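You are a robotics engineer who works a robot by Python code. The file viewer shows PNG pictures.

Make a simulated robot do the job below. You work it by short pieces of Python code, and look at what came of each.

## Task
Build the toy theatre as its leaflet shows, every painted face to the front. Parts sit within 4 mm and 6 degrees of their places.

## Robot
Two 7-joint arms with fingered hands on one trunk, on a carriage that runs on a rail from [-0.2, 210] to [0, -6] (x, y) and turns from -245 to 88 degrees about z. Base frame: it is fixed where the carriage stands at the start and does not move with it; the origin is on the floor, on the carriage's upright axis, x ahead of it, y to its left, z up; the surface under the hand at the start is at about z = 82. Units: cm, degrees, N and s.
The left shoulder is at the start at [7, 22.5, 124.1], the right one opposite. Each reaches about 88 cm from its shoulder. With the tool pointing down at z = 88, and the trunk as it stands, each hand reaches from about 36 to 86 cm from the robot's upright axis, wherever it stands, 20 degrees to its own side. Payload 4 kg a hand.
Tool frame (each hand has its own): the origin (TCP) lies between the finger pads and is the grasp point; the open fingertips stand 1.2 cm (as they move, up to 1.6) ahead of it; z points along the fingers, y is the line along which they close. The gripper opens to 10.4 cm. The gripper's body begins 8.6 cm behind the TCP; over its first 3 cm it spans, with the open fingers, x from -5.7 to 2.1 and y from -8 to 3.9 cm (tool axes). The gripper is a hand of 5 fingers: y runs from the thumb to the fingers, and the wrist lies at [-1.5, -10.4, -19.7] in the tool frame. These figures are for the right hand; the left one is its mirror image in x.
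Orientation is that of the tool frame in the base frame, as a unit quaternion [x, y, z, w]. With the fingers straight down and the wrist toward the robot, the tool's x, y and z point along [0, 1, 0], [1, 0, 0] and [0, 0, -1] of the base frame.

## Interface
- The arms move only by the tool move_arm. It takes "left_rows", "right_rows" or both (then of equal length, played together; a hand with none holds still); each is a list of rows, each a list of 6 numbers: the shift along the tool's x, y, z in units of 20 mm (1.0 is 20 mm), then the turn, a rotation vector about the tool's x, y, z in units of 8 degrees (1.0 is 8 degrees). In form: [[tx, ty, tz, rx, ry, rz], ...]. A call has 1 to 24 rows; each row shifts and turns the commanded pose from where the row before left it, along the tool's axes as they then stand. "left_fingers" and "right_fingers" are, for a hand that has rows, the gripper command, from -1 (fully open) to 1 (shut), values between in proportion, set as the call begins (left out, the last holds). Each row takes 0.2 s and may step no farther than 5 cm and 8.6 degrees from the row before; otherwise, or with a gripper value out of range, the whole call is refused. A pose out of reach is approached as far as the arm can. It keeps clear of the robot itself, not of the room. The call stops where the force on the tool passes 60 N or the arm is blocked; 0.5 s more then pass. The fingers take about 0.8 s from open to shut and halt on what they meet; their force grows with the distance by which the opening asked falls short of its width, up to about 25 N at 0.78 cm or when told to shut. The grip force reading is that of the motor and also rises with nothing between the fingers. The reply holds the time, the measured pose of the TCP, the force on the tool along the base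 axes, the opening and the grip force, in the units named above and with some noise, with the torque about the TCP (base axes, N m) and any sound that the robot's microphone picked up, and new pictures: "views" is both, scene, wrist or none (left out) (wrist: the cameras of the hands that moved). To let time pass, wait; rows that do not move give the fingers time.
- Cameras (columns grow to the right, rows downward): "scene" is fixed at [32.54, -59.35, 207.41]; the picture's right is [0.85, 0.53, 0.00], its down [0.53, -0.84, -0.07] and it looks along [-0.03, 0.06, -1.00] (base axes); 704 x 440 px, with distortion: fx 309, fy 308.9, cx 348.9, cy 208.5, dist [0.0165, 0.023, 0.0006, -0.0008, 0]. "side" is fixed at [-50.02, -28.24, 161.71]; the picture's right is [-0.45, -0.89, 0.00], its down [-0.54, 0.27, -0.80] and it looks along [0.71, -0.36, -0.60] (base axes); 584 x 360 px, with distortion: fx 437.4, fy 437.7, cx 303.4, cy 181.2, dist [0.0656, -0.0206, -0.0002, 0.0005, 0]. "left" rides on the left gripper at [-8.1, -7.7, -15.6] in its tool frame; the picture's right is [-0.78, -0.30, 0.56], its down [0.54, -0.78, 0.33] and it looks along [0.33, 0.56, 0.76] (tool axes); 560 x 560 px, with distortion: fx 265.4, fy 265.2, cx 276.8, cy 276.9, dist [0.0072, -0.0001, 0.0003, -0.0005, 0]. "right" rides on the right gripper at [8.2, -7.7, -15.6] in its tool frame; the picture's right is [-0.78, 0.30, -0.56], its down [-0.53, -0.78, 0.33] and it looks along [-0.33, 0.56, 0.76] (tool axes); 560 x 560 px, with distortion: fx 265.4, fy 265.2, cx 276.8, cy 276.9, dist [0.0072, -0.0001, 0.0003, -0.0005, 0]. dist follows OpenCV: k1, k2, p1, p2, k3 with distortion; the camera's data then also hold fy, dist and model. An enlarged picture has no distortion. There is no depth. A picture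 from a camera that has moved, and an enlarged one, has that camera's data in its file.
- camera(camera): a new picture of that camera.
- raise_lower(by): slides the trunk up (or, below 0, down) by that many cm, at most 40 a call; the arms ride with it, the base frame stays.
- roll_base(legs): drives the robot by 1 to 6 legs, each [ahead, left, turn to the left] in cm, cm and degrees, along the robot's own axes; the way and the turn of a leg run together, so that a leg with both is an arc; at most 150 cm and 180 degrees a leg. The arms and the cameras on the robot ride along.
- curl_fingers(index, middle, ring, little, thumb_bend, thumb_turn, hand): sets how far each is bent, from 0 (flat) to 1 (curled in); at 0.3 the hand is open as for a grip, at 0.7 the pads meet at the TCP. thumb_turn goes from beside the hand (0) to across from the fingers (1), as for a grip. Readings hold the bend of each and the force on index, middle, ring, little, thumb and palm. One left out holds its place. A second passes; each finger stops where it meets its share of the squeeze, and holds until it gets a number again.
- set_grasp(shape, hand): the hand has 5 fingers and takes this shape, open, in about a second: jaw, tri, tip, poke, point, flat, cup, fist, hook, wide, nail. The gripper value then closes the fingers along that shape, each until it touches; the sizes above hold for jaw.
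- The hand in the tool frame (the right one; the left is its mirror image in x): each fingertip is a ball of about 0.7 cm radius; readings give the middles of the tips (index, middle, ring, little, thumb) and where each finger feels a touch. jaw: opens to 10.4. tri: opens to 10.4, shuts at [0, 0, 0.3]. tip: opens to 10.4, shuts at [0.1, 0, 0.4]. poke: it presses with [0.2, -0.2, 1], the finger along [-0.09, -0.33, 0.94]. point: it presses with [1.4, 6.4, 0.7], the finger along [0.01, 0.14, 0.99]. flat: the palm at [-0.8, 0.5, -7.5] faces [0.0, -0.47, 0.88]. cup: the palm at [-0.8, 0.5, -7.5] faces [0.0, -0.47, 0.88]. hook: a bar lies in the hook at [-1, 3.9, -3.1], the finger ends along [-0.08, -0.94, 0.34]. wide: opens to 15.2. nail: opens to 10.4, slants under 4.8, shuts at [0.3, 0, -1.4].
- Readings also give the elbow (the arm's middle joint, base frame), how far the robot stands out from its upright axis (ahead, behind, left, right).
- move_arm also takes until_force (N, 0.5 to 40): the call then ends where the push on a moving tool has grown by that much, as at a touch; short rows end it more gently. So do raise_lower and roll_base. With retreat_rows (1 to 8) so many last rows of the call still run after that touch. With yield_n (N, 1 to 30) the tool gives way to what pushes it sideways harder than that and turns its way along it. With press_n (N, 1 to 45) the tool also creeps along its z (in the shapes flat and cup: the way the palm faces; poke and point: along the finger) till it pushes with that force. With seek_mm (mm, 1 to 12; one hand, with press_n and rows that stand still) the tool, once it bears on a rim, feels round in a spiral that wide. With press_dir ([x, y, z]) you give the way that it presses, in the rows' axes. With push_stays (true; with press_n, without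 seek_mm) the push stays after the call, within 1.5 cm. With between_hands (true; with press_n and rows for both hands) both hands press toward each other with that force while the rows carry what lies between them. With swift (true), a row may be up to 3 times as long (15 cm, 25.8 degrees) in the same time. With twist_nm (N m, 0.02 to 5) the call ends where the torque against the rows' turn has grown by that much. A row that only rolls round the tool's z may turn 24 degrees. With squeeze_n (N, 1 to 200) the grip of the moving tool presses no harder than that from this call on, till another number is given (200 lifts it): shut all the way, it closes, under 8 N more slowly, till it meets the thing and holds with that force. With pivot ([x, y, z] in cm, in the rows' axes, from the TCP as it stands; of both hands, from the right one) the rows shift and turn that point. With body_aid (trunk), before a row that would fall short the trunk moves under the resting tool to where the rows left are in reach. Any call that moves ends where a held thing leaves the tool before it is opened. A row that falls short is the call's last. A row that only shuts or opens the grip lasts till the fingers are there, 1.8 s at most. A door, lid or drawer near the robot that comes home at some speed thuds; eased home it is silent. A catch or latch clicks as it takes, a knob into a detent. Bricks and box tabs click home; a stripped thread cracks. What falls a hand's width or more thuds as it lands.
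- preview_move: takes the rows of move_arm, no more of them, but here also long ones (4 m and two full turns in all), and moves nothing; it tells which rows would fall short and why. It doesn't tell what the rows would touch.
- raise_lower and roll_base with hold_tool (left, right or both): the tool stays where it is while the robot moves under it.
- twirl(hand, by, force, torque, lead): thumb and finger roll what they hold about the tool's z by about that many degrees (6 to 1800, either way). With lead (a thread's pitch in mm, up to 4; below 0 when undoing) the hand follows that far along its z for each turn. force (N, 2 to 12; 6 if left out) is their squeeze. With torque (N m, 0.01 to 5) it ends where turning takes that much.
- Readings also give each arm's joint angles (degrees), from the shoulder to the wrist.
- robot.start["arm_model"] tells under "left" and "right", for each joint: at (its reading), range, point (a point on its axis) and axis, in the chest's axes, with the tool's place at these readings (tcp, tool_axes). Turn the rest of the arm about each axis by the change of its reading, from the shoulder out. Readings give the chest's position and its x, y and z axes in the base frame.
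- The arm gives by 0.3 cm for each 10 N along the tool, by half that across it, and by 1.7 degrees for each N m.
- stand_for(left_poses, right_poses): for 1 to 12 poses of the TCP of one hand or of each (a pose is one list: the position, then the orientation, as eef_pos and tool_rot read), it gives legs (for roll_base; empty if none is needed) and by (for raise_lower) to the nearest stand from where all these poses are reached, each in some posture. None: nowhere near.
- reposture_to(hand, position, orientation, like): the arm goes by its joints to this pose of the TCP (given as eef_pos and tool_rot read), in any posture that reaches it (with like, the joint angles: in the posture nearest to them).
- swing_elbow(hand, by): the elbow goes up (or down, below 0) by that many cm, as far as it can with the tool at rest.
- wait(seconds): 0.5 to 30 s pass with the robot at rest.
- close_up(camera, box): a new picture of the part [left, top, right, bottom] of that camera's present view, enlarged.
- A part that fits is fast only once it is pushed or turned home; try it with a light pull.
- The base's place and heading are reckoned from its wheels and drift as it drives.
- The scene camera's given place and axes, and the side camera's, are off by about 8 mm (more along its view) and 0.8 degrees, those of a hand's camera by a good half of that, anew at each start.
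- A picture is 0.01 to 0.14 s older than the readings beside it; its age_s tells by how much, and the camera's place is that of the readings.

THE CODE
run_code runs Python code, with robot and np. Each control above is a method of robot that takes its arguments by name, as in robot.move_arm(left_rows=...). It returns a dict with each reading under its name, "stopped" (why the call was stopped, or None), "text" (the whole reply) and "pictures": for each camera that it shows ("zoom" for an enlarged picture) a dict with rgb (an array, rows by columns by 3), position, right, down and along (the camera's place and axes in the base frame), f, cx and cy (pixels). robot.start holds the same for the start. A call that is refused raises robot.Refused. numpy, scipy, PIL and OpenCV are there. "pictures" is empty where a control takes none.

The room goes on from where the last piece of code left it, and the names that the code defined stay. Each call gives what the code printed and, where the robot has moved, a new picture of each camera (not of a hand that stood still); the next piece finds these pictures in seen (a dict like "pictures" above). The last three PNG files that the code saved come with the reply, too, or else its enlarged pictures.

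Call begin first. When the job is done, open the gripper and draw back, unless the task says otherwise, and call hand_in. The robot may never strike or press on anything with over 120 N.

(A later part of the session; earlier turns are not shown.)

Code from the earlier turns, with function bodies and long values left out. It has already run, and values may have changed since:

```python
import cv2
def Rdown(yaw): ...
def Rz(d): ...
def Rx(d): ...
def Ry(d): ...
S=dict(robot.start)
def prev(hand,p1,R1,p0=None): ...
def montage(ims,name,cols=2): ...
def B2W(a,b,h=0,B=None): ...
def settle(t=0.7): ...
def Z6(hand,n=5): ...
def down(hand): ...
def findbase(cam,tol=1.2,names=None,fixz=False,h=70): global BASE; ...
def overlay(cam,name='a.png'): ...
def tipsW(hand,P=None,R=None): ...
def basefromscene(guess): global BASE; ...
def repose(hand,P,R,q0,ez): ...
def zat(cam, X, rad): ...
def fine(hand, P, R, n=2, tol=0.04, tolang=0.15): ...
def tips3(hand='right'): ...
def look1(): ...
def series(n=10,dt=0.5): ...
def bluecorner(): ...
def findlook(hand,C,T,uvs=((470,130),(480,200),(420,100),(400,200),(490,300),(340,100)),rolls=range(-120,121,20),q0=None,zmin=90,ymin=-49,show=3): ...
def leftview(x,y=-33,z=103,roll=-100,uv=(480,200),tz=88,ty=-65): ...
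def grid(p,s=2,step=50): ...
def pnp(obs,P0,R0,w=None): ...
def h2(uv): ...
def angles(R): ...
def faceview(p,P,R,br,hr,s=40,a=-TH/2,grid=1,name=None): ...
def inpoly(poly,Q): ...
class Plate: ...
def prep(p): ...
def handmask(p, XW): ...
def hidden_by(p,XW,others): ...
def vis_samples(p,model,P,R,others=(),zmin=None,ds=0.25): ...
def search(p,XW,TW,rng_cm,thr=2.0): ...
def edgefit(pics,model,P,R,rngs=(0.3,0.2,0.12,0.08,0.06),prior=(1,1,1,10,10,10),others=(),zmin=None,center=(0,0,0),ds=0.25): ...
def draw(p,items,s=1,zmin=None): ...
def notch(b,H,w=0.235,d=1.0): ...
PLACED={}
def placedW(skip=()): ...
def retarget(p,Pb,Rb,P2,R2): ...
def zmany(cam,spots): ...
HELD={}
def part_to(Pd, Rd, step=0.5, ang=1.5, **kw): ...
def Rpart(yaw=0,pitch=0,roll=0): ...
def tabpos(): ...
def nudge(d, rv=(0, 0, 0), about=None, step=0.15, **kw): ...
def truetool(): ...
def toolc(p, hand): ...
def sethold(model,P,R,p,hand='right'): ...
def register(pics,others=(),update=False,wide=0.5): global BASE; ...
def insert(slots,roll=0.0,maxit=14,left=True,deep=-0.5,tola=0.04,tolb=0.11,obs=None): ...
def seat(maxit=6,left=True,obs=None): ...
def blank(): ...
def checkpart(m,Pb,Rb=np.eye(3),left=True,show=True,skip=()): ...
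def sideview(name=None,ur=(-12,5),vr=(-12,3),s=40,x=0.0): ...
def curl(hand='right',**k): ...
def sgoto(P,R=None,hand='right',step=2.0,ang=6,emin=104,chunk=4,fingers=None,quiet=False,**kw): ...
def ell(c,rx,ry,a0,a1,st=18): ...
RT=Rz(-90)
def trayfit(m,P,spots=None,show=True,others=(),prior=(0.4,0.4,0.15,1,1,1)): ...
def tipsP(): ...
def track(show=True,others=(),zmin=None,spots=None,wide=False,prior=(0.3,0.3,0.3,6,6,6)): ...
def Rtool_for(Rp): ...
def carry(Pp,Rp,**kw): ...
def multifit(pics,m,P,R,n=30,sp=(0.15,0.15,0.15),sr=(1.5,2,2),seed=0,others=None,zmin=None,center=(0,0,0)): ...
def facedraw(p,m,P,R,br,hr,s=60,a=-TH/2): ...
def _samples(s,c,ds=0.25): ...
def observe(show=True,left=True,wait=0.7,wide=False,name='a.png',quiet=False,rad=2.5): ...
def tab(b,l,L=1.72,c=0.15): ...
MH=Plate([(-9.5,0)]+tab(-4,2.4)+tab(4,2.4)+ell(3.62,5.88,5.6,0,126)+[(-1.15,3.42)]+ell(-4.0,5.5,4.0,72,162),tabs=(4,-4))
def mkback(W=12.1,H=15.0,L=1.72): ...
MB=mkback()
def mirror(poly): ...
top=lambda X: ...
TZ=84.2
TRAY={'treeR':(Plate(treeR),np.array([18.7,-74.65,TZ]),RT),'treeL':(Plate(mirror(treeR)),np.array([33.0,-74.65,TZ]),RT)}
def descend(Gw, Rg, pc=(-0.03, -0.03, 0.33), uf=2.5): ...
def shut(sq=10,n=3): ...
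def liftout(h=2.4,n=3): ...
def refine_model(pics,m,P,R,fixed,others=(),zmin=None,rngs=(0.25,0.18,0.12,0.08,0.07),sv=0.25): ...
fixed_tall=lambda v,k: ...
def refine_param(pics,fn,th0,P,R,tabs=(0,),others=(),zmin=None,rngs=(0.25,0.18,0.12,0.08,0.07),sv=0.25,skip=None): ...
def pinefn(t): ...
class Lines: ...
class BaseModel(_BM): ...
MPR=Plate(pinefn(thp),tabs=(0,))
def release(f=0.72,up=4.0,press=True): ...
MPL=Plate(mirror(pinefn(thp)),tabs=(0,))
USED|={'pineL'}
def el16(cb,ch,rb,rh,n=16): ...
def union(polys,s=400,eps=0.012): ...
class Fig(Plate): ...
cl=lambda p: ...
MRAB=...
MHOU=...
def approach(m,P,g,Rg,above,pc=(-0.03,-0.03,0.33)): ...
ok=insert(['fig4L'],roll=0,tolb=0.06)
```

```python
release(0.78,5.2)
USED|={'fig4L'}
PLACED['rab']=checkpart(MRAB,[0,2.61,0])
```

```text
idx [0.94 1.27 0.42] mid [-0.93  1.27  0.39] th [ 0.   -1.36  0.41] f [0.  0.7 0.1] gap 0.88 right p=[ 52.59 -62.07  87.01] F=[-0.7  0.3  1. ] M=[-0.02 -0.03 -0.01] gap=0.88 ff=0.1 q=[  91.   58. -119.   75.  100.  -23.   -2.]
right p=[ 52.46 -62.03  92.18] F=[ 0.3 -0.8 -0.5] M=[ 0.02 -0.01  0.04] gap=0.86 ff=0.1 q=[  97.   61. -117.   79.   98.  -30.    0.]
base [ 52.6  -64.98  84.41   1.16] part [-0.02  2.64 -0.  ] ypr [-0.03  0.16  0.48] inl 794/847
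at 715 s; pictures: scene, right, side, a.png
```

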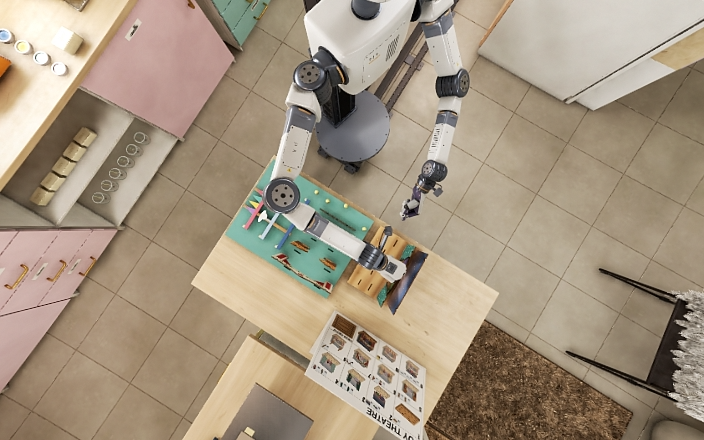

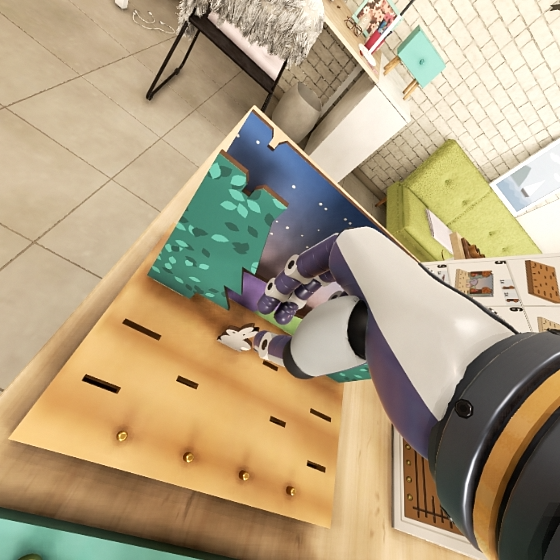

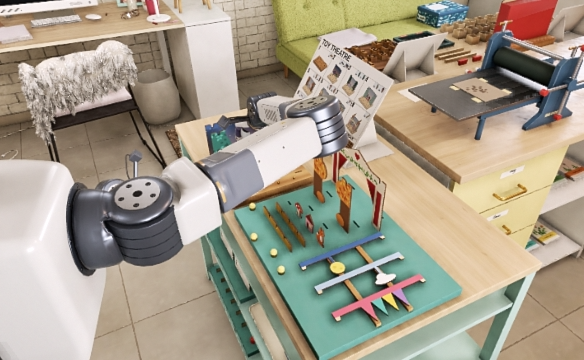

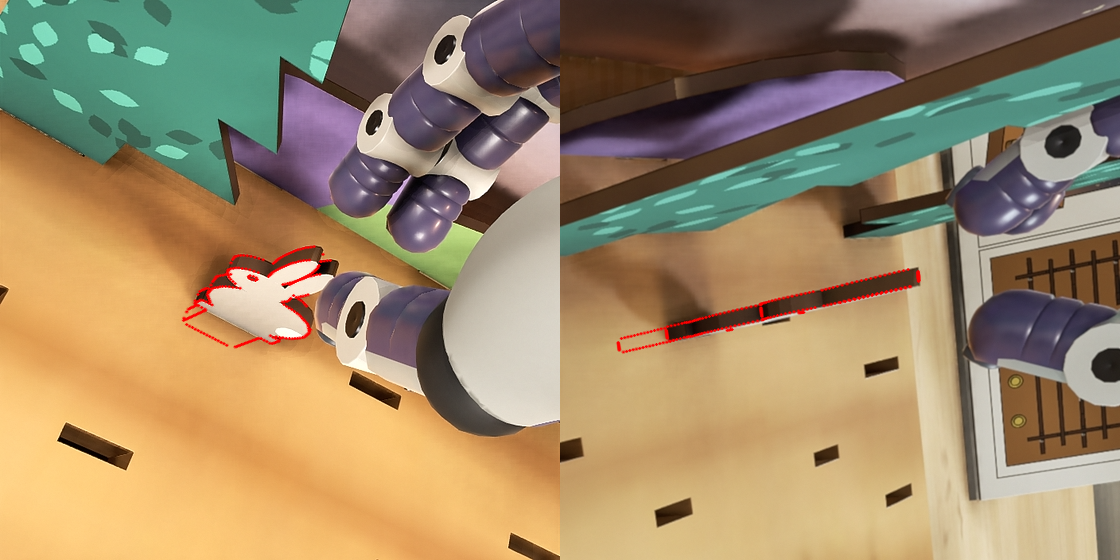

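```python
sgoto([46,-62.5,94],Rdown(0)@Rx(-5))
sgoto([38,-64,96],Rdown(-70)@Ry(-8)@Rx(-5))
Rg=Rdown(-90)@Ry(-20)@Rx(-5)
for z in (95,87.8): print(prev('right',[23,-66.5,z],Rg)[:400])
print(S['chest position'],S['trunk travel left (down, up)'])
blank()
```

```text
right p=[ 46.19 -62.51  94.02] F=[ 0.1 -1.4 -0.7] M=[0.01 0.   0.03] gap=0.86 ff=0.1 q=[ 104.   73. -121.   92.   91.  -30.    4.] elbow [3.55, -63.41, 122.27] err 0.19 0.3
right p=[ 37.9  -64.08  95.89] F=[-0.7 -0.3 -1. ] M=[-0.01  0.02  0.02] gap=0.86 ff=0.1 q=[ 105.   69. -119.  110.   49.  -87.   98.] elbow [5.78, -63.31, 123.12] err 0.17 0.3
every row is in reach
right fingertips at the last pose, as now bent (base frame): [[23.7, -67.7, 94.5], [22.1, -67.7, 95.1], [22.5, -65.2, 101.1], [21.7, -65.1, 102.1], [22.8, -65.2, 94.6]]
every row is in reach
right fingertips at the last pose, as now bent (base frame): [[23.8, -67.8, 87.4], [22.2, -67.8, 87.9], [22.5, -65.2, 93.9], [21.7, -65.1, 94.9], [22.8, -65.2, 87.5]]
[-0.06, -5.95, 120.49] [-70.2, 23.8]
at 720 s; pictures: scene, right, side, a.png
```

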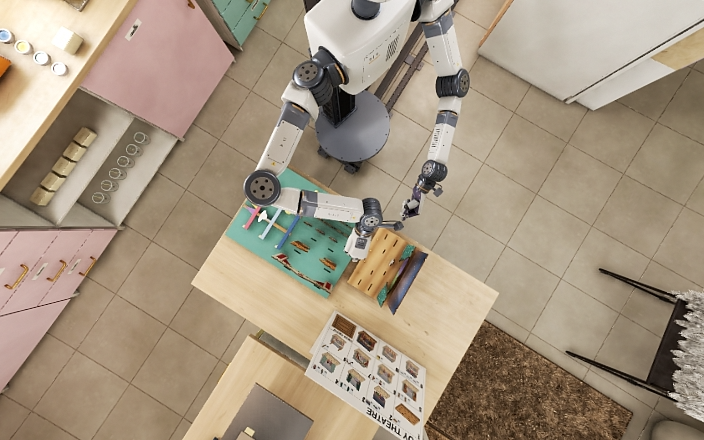

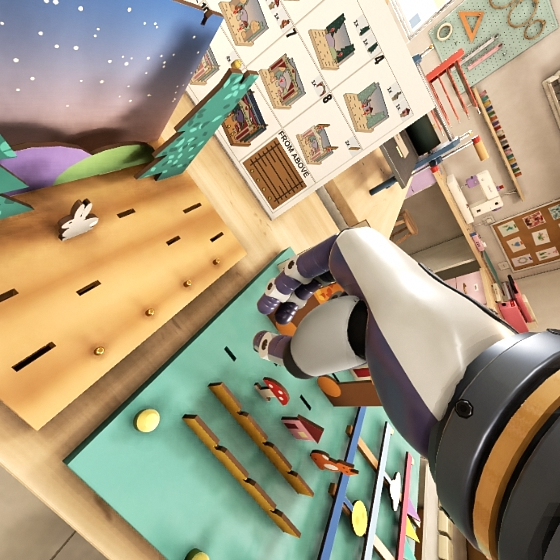

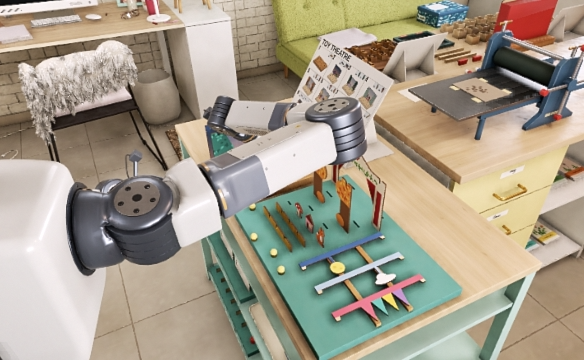

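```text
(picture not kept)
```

```python
sgoto([23,-66.5,94],Rg,fingers=0.76); settle(0.6)
P,R=trayfit(MHOU,TRAY['house'][1],show=False)
P,R=approach(MHOU,P,[0,0.15,3.1],Rg,3.4)
```

```text
right p=[ 22.93 -66.44  94.08] F=[0.1 0.3 0.9] M=[-0.02 -0.03 -0.03] gap=1.41 ff=0.1 q=[ 103.   81. -120.  117.   50. -105.  104.] elbow [-1.28, -63.47, 121.19] err 0.12 0.1
in tray [ 22.57 -66.66  84.3 ] ypr [ 0.19  0.14 -0.24] inl 289/290
in tray [ 22.63 -66.74  84.31] ypr [0.51 0.24 0.09] inl 226/227
[[1.33, 1.06, 6.2], [1.28, -0.54, 6.77], [-1.5, 0.2, 6.36]]
in tray [ 22.76 -66.6   84.33] ypr [ 0.19 -0.24 -0.16] inl 140/156
[[1.53, 1.04, 2.79], [1.5, -0.56, 3.35], [-1.29, 0.17, 2.97]] right p=[ 23.13 -66.75  87.78] F=[ 0.2  0.1 -0.9] M=[ 0.    0.01 -0.03] gap=1.41 ff=0.2 q=[  94.   77. -123.  112.   47.  -97.  111.]
at 728 s; pictures: scene, right, side, a.png
```

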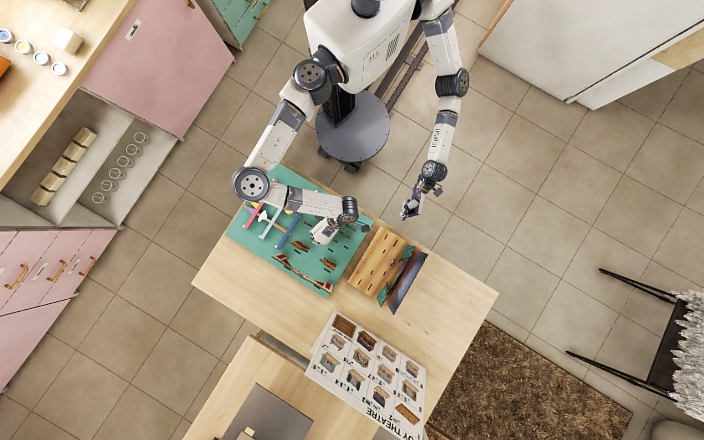

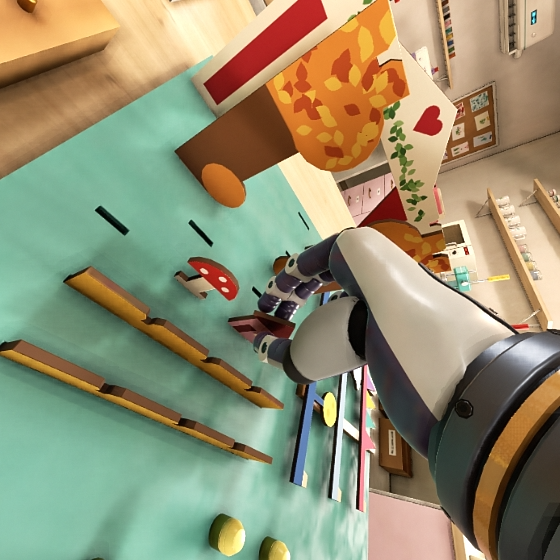

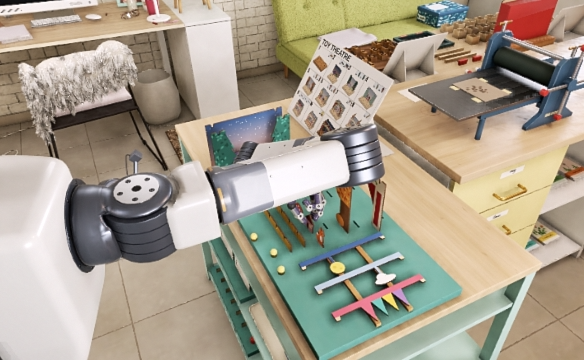

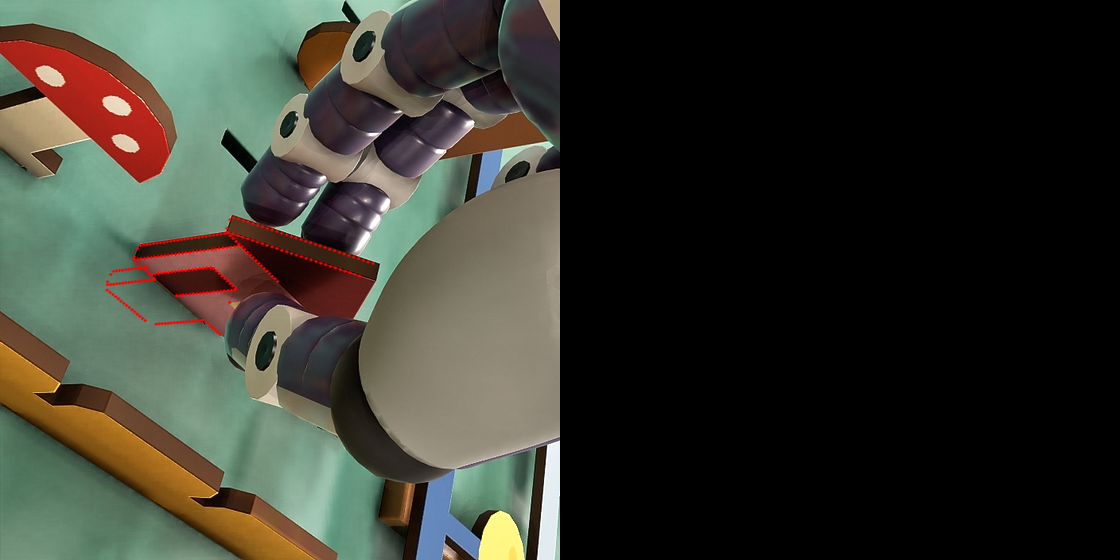

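```python
shut(10)
P,R=track(show=False)
liftout(2.7)
P,R=track(show=False); print(np.round(tipsP()[[0,1,4]],2).tolist())
assert HELD['info']['inl']>0.6*HELD['info']['ntot'] and P[2]>86.5
print(leftview(47.5,-33,99,uv=(410,200),ty=-66))
carry([23,-66,91.5],RT)
carry([35,-65,91.5],RT)
carry([42,-65,90.5],Rz(-55))
carry([46,-66.5,89.0],Rz(-8))
carry(B2W(-2.0,-2.39,3.0),Rpart())
P,R=observe()
```

```text
idx [0.87 0.45 0.42] mid [-0.82  0.53  0.36] th [ 0.05 -0.93  0.16] f [4.4 3.5 7.7] gap 0.16 right p=[ 23.13 -66.77  87.76] F=[-0.4 -0.8  0. ] M=[0.   0.03 0.  ] gap=0.16 ff=10.2 q=[  94.   77. -123.  112.   47.  -97.  111.]
part [ 22.81 -66.53  84.46] ypr(tray) [ 1.64 -0.66 -0.  ] inl 147/194
idx [0.87 0.45 0.42] mid [-0.97  0.61  0.42] th [ 0.05 -0.93  0.16] f [4.1 3.1 7.4] gap 0.15 right p=[ 23.   -66.82  90.37] F=[-0.7 -0.6 -0.1] M=[-0.02 -0.01 -0.02] gap=0.15 ff=9.6 q=[  97.   79. -121.  114.   48. -100.  107.]
part [ 22.91 -66.28  87.41] ypr(tray) [2.59 1.79 0.77] inl 181/190
[[0.86, 0.77, 2.44], [0.92, -0.95, 3.11], [-0.58, 0.12, 2.82]]
left p=[ 40.99 -45.02  85.44] F=[ 0.4  0.6 -1.3] M=[ 0.   -0.01  0.01] gap=9.61 ff=0.1 q=[ 42.   0. -68.  70.  65. -31.  85.] err 0.14 cm 0.2 deg
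True
right p=[ 23.   -66.29  94.79] F=[ 0.  -0.2 -0.2] M=[-0.03  0.   -0.01] gap=0.16 ff=10.6 q=[ 100.   80. -117.  117.   50. -109.  107.] elbow [-0.06, -63.62, 121.73] err 0.23 0.5
right p=[ 35.26 -65.33  94.57] F=[-0.7 -0.5  0.6] M=[-0.01  0.   -0.03] gap=0.16 ff=10.0 q=[  97.   59. -113.   96.   58. -106.  106.] elbow [11.88, -61.46, 121.81] err 0.15 0.3
right p=[ 42.12 -65.28  93.53] F=[0.2 0.2 0.3] M=[0.02 0.   0.  ] gap=0.16 ff=9.9 q=[  98.   59. -116.   99.   44.  -85.   84.] elbow [11.62, -61.76, 122.62] err 0.19 0.5
right p=[ 46.35 -66.53  92.  ] F=[0.4 0.3 0.5] M=[ 0.04 -0.01  0.01] gap=0.16 ff=9.9 q=[ 100.   70. -122.   98.   39.  -41.   47.] elbow [5.39, -63.25, 121.71] err 0.13 0.6
right p=[ 51.08 -67.2   90.48] F=[ 0.2 -0.2  0.6] M=[0.03 0.02 0.  ] gap=0.16 ff=10.7 q=[  98.   63. -123.   86.   49.  -29.   34.] elbow [9.49, -62.23, 121.75] err 0.14 0.3
base [ 52.77 -64.96  84.31   1.19] inl r 341/341 l 492/514 off [-0.13  0.06  0.27]
part [-1.97 -2.74  2.73] ypr [-1.75  1.54 -0.07] inl 717/752 tabs [array([-2.01, -2.75,  1.01])] TCP in part [0.14 0.41 3.35]
at 746 s; pictures: scene, right, left, side, a.png
```

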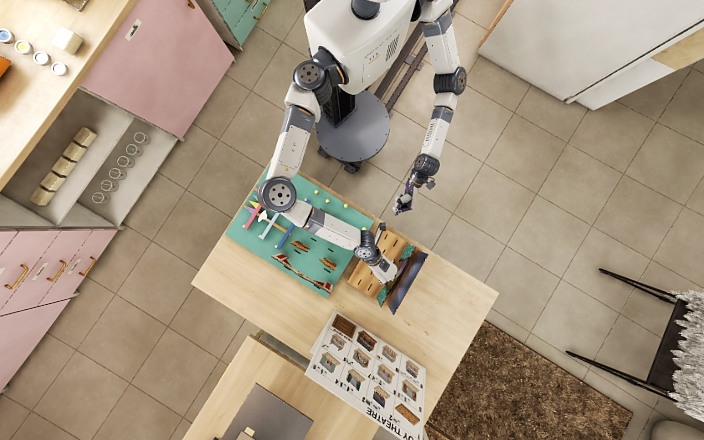

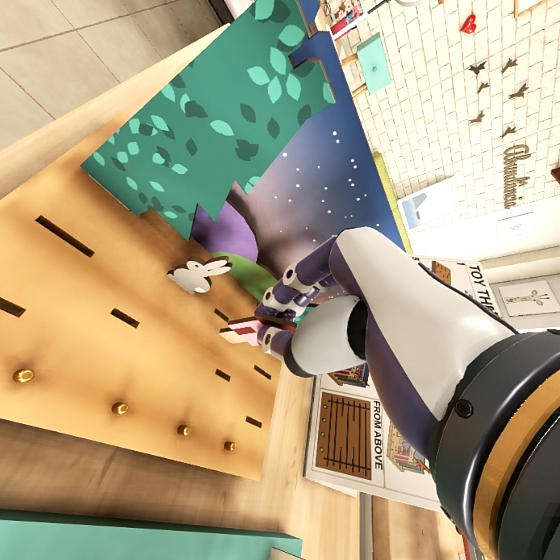

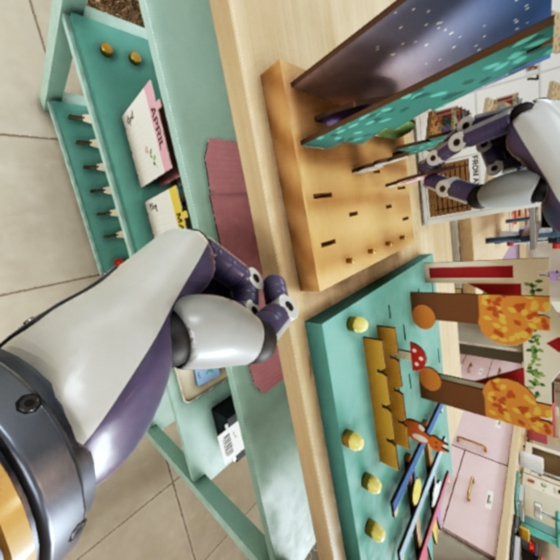

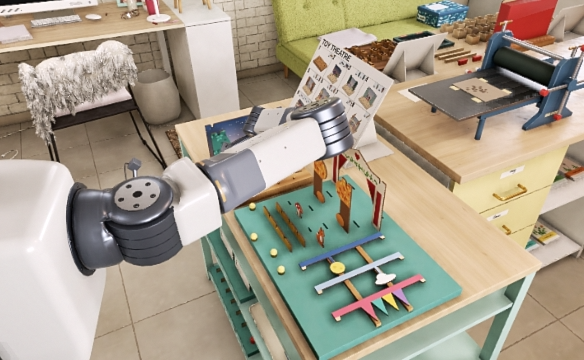

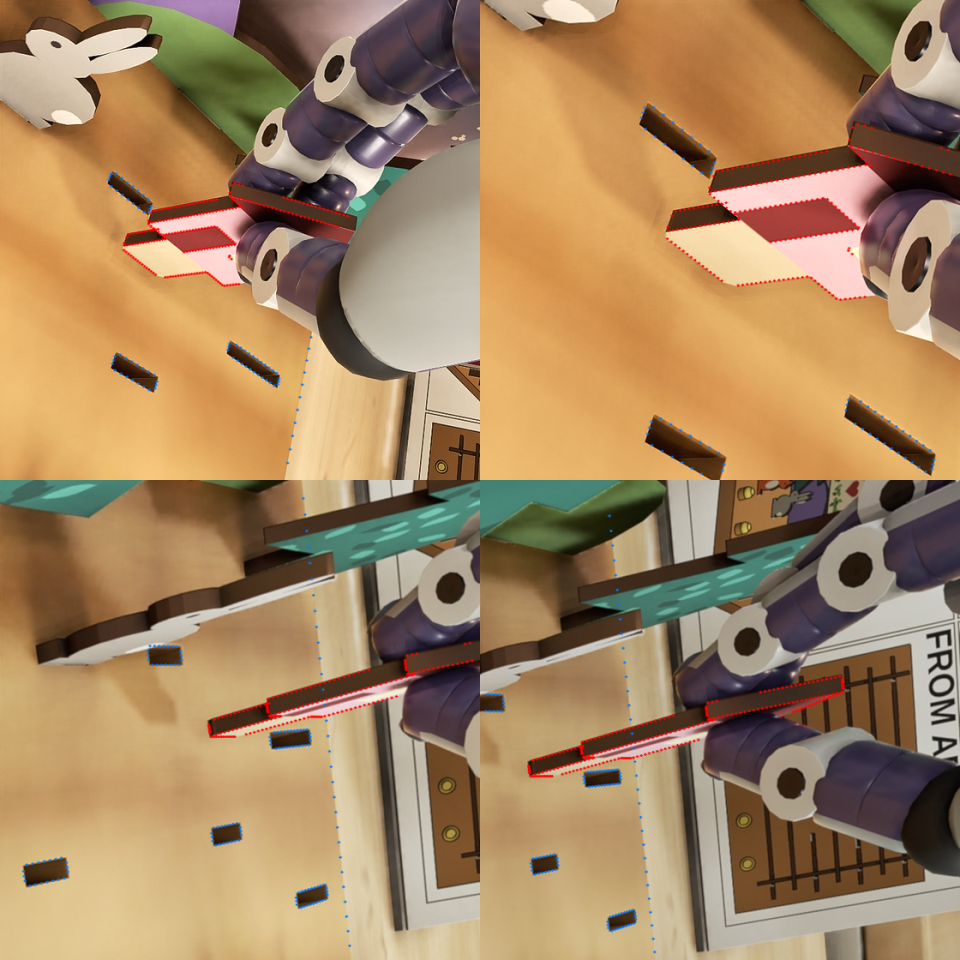

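```python
r=part_to(B2W(0,-2.39,2.35),Rpart(),until_force=2.0)
P,R=observe(show=False)
ok=insert(['fig4R'],roll=0,tolb=0.06); print(ok)
if ok: print(seat())
P,R=observe()
```

```text
base [ 52.66 -65.    84.53   1.12] inl r 284/284 l 414/441 off [-0.02  0.11  0.06]
part [ 0.04 -2.36  2.29] ypr [0.13 0.31 0.34] inl 700/720 tabs [array([ 0.03, -2.35,  0.57])] TCP in part [0.13 0.42 3.36]
0 ea [-0.03] eb [-0.04] h [0.57] ypr [0.13 0.31 0.34] q 0.97 grip [0.13 0.42 3.36] F [ 0.5 -0.6 -0.5]
1 ea [-0.01] eb [-0.16] h [0.2] ypr [0.72 0.21 1.33] q 0.97 grip [0.15 0.38 3.37] F [-0.3  0.2  0.2]
2 ea [0.03] eb [0.02] h [0.13] ypr [0.19 0.45 0.33] q 0.95 grip [0.14 0.39 3.37] F [-0.1 -0.1 -0.1]
3 ea [0.02] eb [0.03] h [-0.23] ypr [0.21 0.36 0.16] q 0.97 grip [0.14 0.38 3.36] F [ 0.5  0.  -0.7]
4 ea [0.] eb [0.01] h [-0.66] ypr [ 0.18 -0.04 -0.42] q 0.96 grip [0.15 0.37 3.36] F [-0.7 -0.4  0.6]
True
0 h [1.06] ypr [ 0.18 -0.04 -0.42] grip [0.15 0.37 3.36] F [-0.7 -0.4  0.6]
1 h [0.45] ypr [0.87 0.11 0.14] grip [0.14 0.4  3.36] F [-0.3  0.6  0.1]
2 h [-0.] ypr [ 0.91 -0.24  0.35] grip [0.15 0.4  3.35] F [ 0.1 -0.1  0. ]
True
base [ 52.68 -64.86  84.4    1.27] inl r 241/243 l 400/447 off [-0.04 -0.06  0.18]
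part [-0.02 -2.41 -0.  ] ypr [ 0.89 -0.23  0.31] inl 470/490 tabs [array([-0.02, -2.4 , -1.72])] TCP in part [0.15 0.4  3.35]
at 758 s; pictures: scene, right, side, a.png
```

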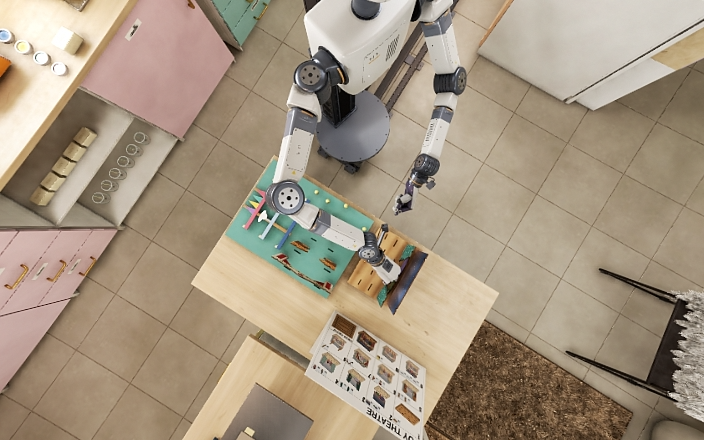

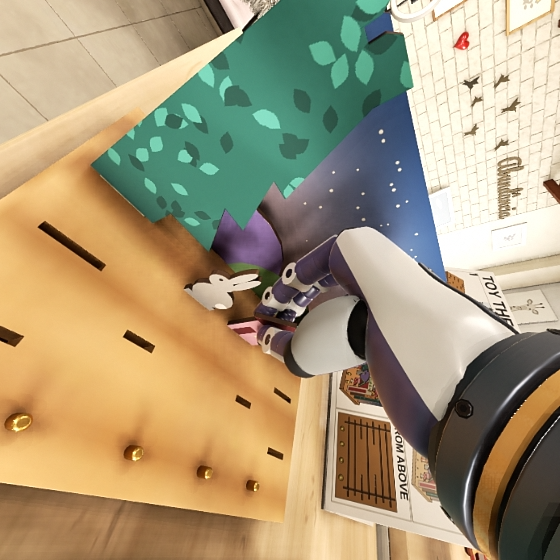

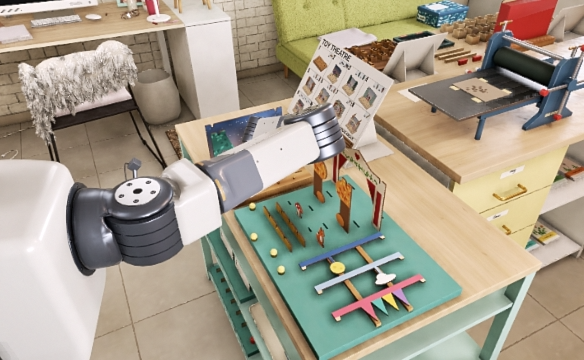

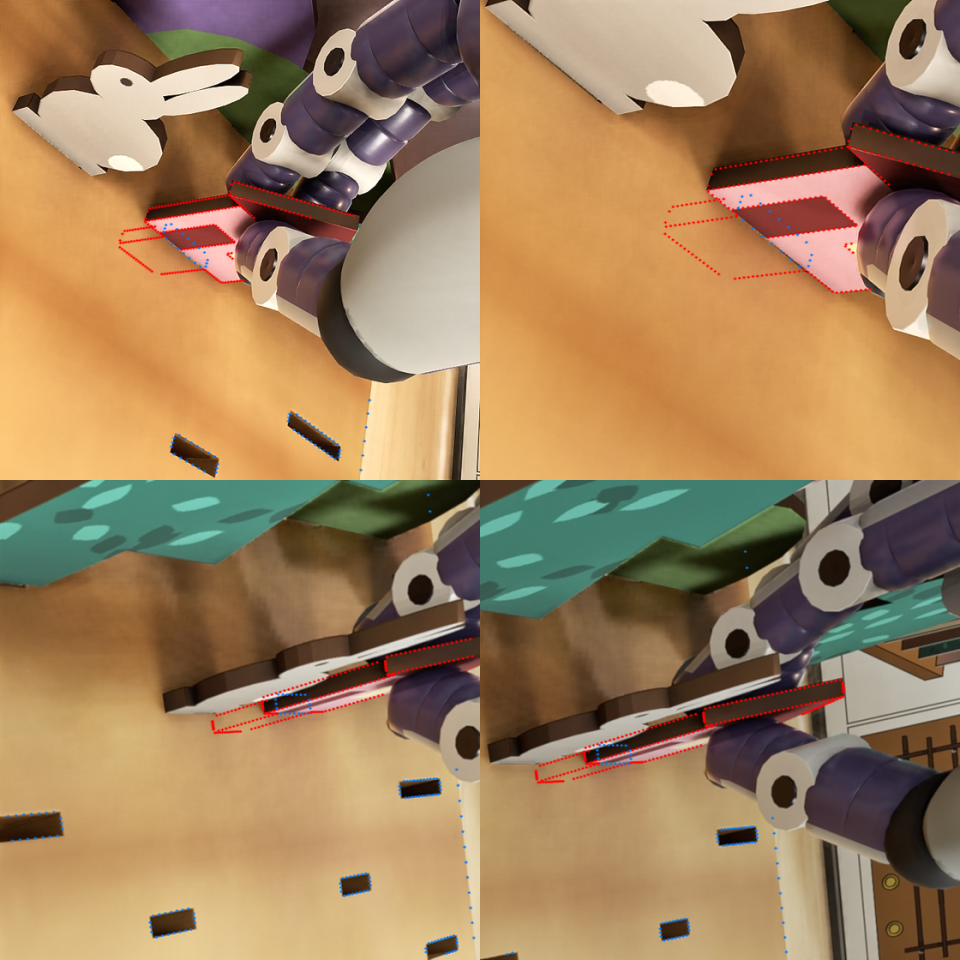

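```python
release(0.76,4.4)
USED|={'fig4R'}
PLACED['house']=checkpart(MHOU,[0,-2.39,0])
sgoto([45,-65,95],Rdown(0)@Ry(-10)@Rx(-8)); settle(0.5)
for n,m,Pb in (('hill',MH,[4.5,0,0]),('pineL',MPL,[2.25,10,0]),('pineR',MPR,[2.25,-10,0]),('back',MB,[6.75,0,0])):
    print(n); PLACED[n]=checkpart(m,Pb,show=False,skip=(n,))
blank()
```

```text
idx [0.91 1.31 0.51] mid [-0.92  1.29  0.43] th [-0.02 -1.4   0.32] f [0. 0. 0.] gap 1.12 right p=[ 52.8  -66.99  87.72] F=[ 0.5 -0.5 -0.4] M=[ 0.03 -0.01  0.02] gap=1.12 ff=0.1 q=[  91.   60. -120.   82.   43.  -25.   39.]
right p=[ 52.82 -66.87  92.2 ] F=[-0.2  0.3  0.2] M=[ 0.01  0.02 -0.01] gap=1.12 ff=0.1 q=[  99.   61. -122.   85.   50.  -28.   33.]
base [ 52.68 -64.82  84.47   1.25] part [-0.02 -2.4  -0.01] ypr [0.5  0.21 0.34] inl 1015/1066
right p=[ 45.06 -64.69  95.04] F=[ 0.4 -0.4  0.4] M=[0. 0. 0.] gap=1.13 ff=0.1 q=[ 107.   77. -123.   98.   70.  -30.   15.] elbow [1.3, -63.59, 122.45] err 0.32 0.4
hill
base [ 52.73 -64.81  84.34   1.23] part [ 4.52 -0.1  -0.  ] ypr [0.08 0.13 0.06] inl 264/312
pineL
base [ 52.73 -64.81  84.35   1.22] part [ 2.28 10.02  0.02] ypr [-0.13 -0.05 -0.04] inl 587/718
pineR
base [ 52.73 -64.82  84.34   1.23] part [ 2.24 -9.99  0.  ] ypr [-0.57  0.01  0.19] inl 350/423
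back
base [ 52.73 -64.82  84.34   1.21] part [6.8  0.03 0.01] ypr [0.05 1.86 0.07] inl 210/226
at 766 s; pictures: scene, right, side, a.png
```

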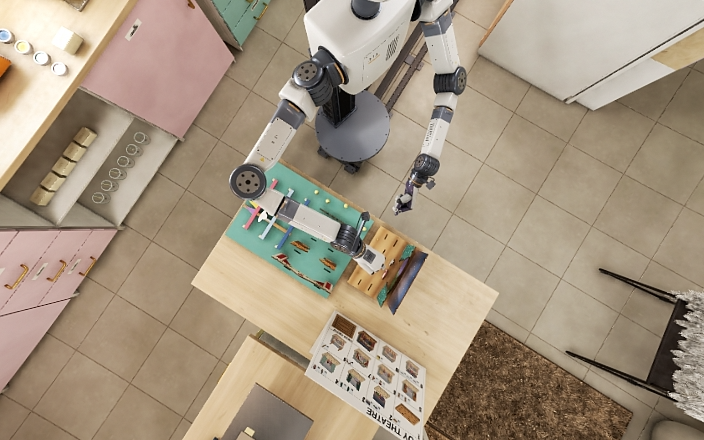

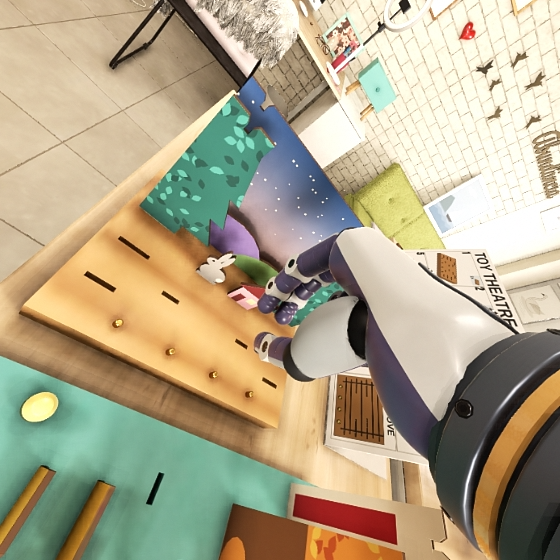

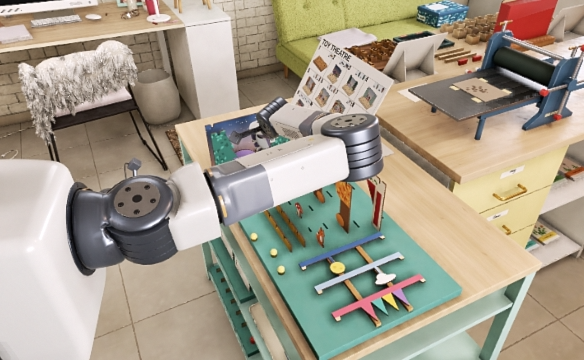

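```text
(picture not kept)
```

```python
sgoto([36,-64,96],Rdown(-70)@Ry(-10)@Rx(-8))
sgoto([24,-64,93],Rdown(-90)@Ry(-15)@Rx(-10)); settle(0.7)
pT=zat('right',[32,-74.5,91.5],9)
pA=zat('right',[29,-82,93],13)
pFox=zat('right',[16.5,-66.6,87],4)
montage([faceview(pT,np.array([33.0,-74.65,TZ+0.1]),RT,(-5.5,3),(-0.5,15.7),s=60,grid=1),faceview(pA,np.array([25.9,-82.15,TZ+0.1]),RT,(-3,13),(-0.5,18.5),s=52,grid=1)],'a.png',cols=2)
```

```text
right p=[ 35.86 -64.22  95.96] F=[-1.   0.3 -0.1] M=[-0.02  0.    0.04] gap=1.13 ff=0.0 q=[ 104.   71. -118.  114.   44.  -90.   98.] elbow [4.53, -63.41, 122.87] err 0.26 0.4
right p=[ 24.2  -63.89  92.87] F=[ 0.4 -0.4 -0.2] M=[ 0.02  0.02 -0.01] gap=1.13 ff=0.0 q=[  98.   79. -118.  123.   45. -106.  114.] elbow [-0.11, -63.51, 120.46] err 0.26 0.3
at 773 s; pictures: scene, right, side, a.png
```

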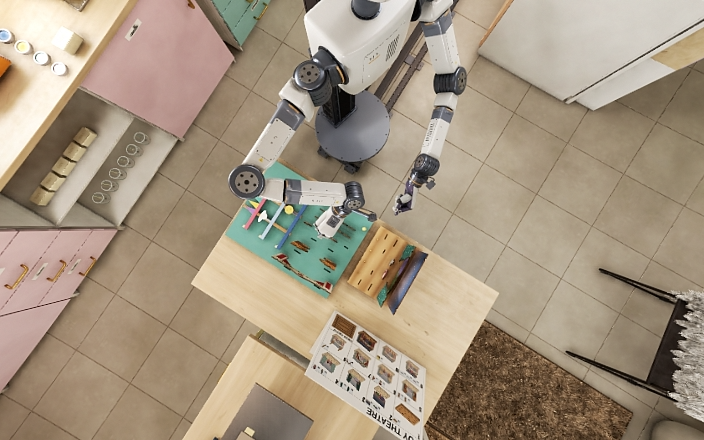

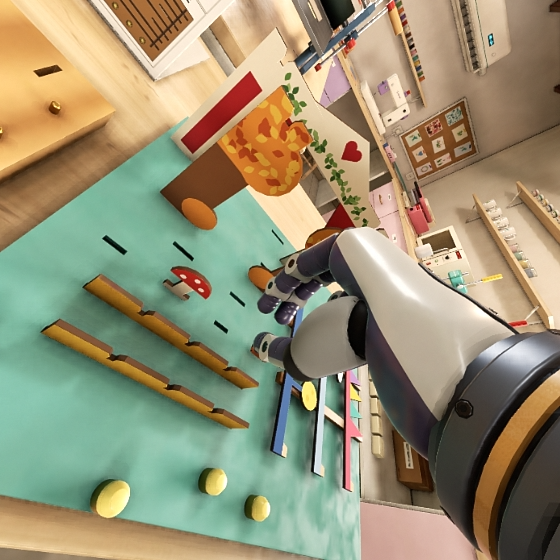

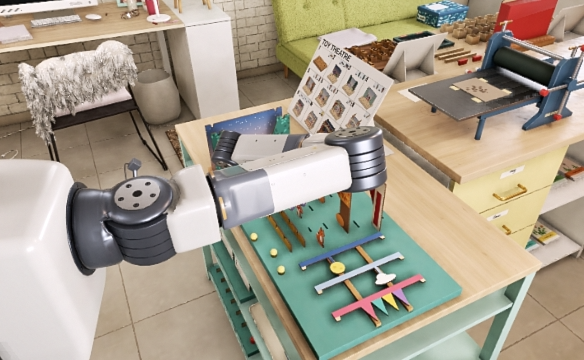

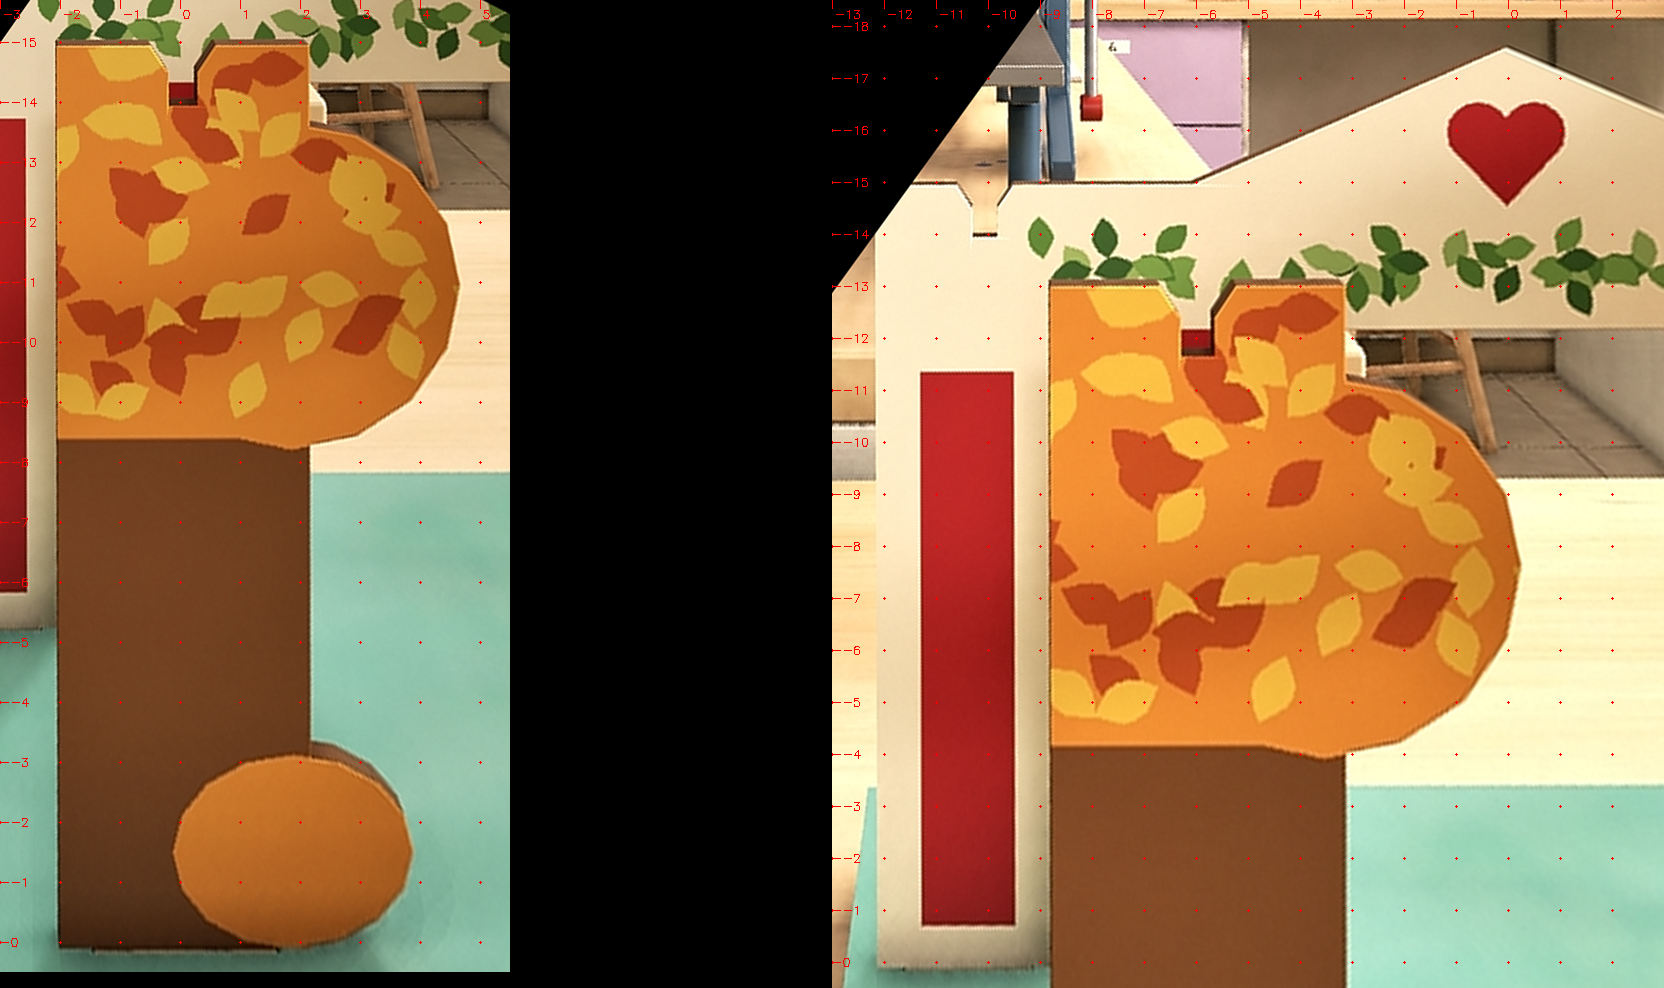

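```python
trunk=[(-2.1,0)]+tab(0,3.0)+[(2.1,0),(2.1,15)]+notch(0,15)+[(-2.1,15)]
def union2(polys,s=300,eps=0.012,off=(14,2.5)):
    M=np.zeros((int(22*s),int(28*s)),np.uint8)
    for p in polys: cv2.fillPoly(M,[np.round((np.array(p)+off)*s).astype(np.int32)],255)
    c=max(cv2.findContours(M,cv2.RETR_EXTERNAL,cv2.CHAIN_APPROX_NONE)[0],key=len)
    return cv2.approxPolyDP(c,eps*s,True)[:,0,:]/s-off
crown=[q for q in el16(1.8,11.0,2.8,2.7)]
tp=union2([trunk,crown,el16(1.8,1.6,2.0,1.6)])
ex=[el16(1.8,1.6,2.0,1.6)[4:12],[(-2.1,8.46),(0.9,8.46)]]
mir=lambda L:[[(-b,h) for b,h in pl] for pl in L]
MTR=Fig(tp,extra=ex,k=1); MTL=Fig(tp*[-1,1],extra=mir(ex),k=1); print(MTR.com,len(tp))
P,R,info=edgefit([pT],MTL,np.array([33,-74.65,TZ+0.05]),RT,rngs=(0.2,0.15,0.1,0.07),prior=(0.4,0.4,0.1,1,1,1),zmin=TZ+0.15); print(P,info['inl'],info['ntot'],info['rms']); TRAY['treeL']=(MTL,P,R)
sgoto([24,-65,103],Rdown(-90)@Ry(-8)@Rx(-6))
Rg=Rdown(-90)@Ry(-14)@Rx(-5)
sgoto([19.4,-74.4,103.5],Rg,fingers=0.76); settle(0.6)
P,R=trayfit(MTR,[18.7,-74.65,TZ+0.1],show=False,others=[TRAY['treeL']])
P,R=approach(MTR,P,[0,0.5,13.45],Rg,2.6)
```

```text
[0.52 7.06] 34
[ 32.94 -74.58  84.28] 291 296 0.01
right p=[ 23.79 -65.11 103.12] F=[0.4 0.3 0.1] M=[ 0.04 -0.01  0.01] gap=1.13 ff=0.0 q=[ 107.   89. -106.  126.   52. -112.  101.] elbow [-5.45, -63.1, 120.48] err 0.27 0.4
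right p=[ 19.56 -74.46 103.62] F=[0.1 0.3 0. ] M=[-0.05  0.02 -0.01] gap=1.13 ff=0.0 q=[ 105.   96. -102.  114.   47. -106.   80.] elbow [-9.32, -61.99, 119.73] err 0.21 0.4
in tray [ 18.83 -74.7   84.28] ypr [ 0.16 -0.01 -0.18] inl 276/286
in tray [ 18.95 -74.83  84.25] ypr [ 0.28 -0.03 -0.1 ] inl 250/256
[[1.39, 1.37, 15.77], [1.36, -0.38, 16.29], [-1.33, 0.47, 15.94]]
in tray [ 19.05 -74.72  84.34] ypr [ 0.24  0.01 -0.13] inl 226/240
[[1.29, 1.35, 13.17], [1.27, -0.41, 13.68], [-1.42, 0.44, 13.35]] right p=[ 19.47 -74.72  98.09] F=[-0.4  0.2 -1.1] M=[ 0.    0.03 -0.02] gap=1.13 ff=0.2 q=[ 100.   96. -106.  113.   45.  -98.   86.]
at 783 s; pictures: scene, right, side, a.png
```

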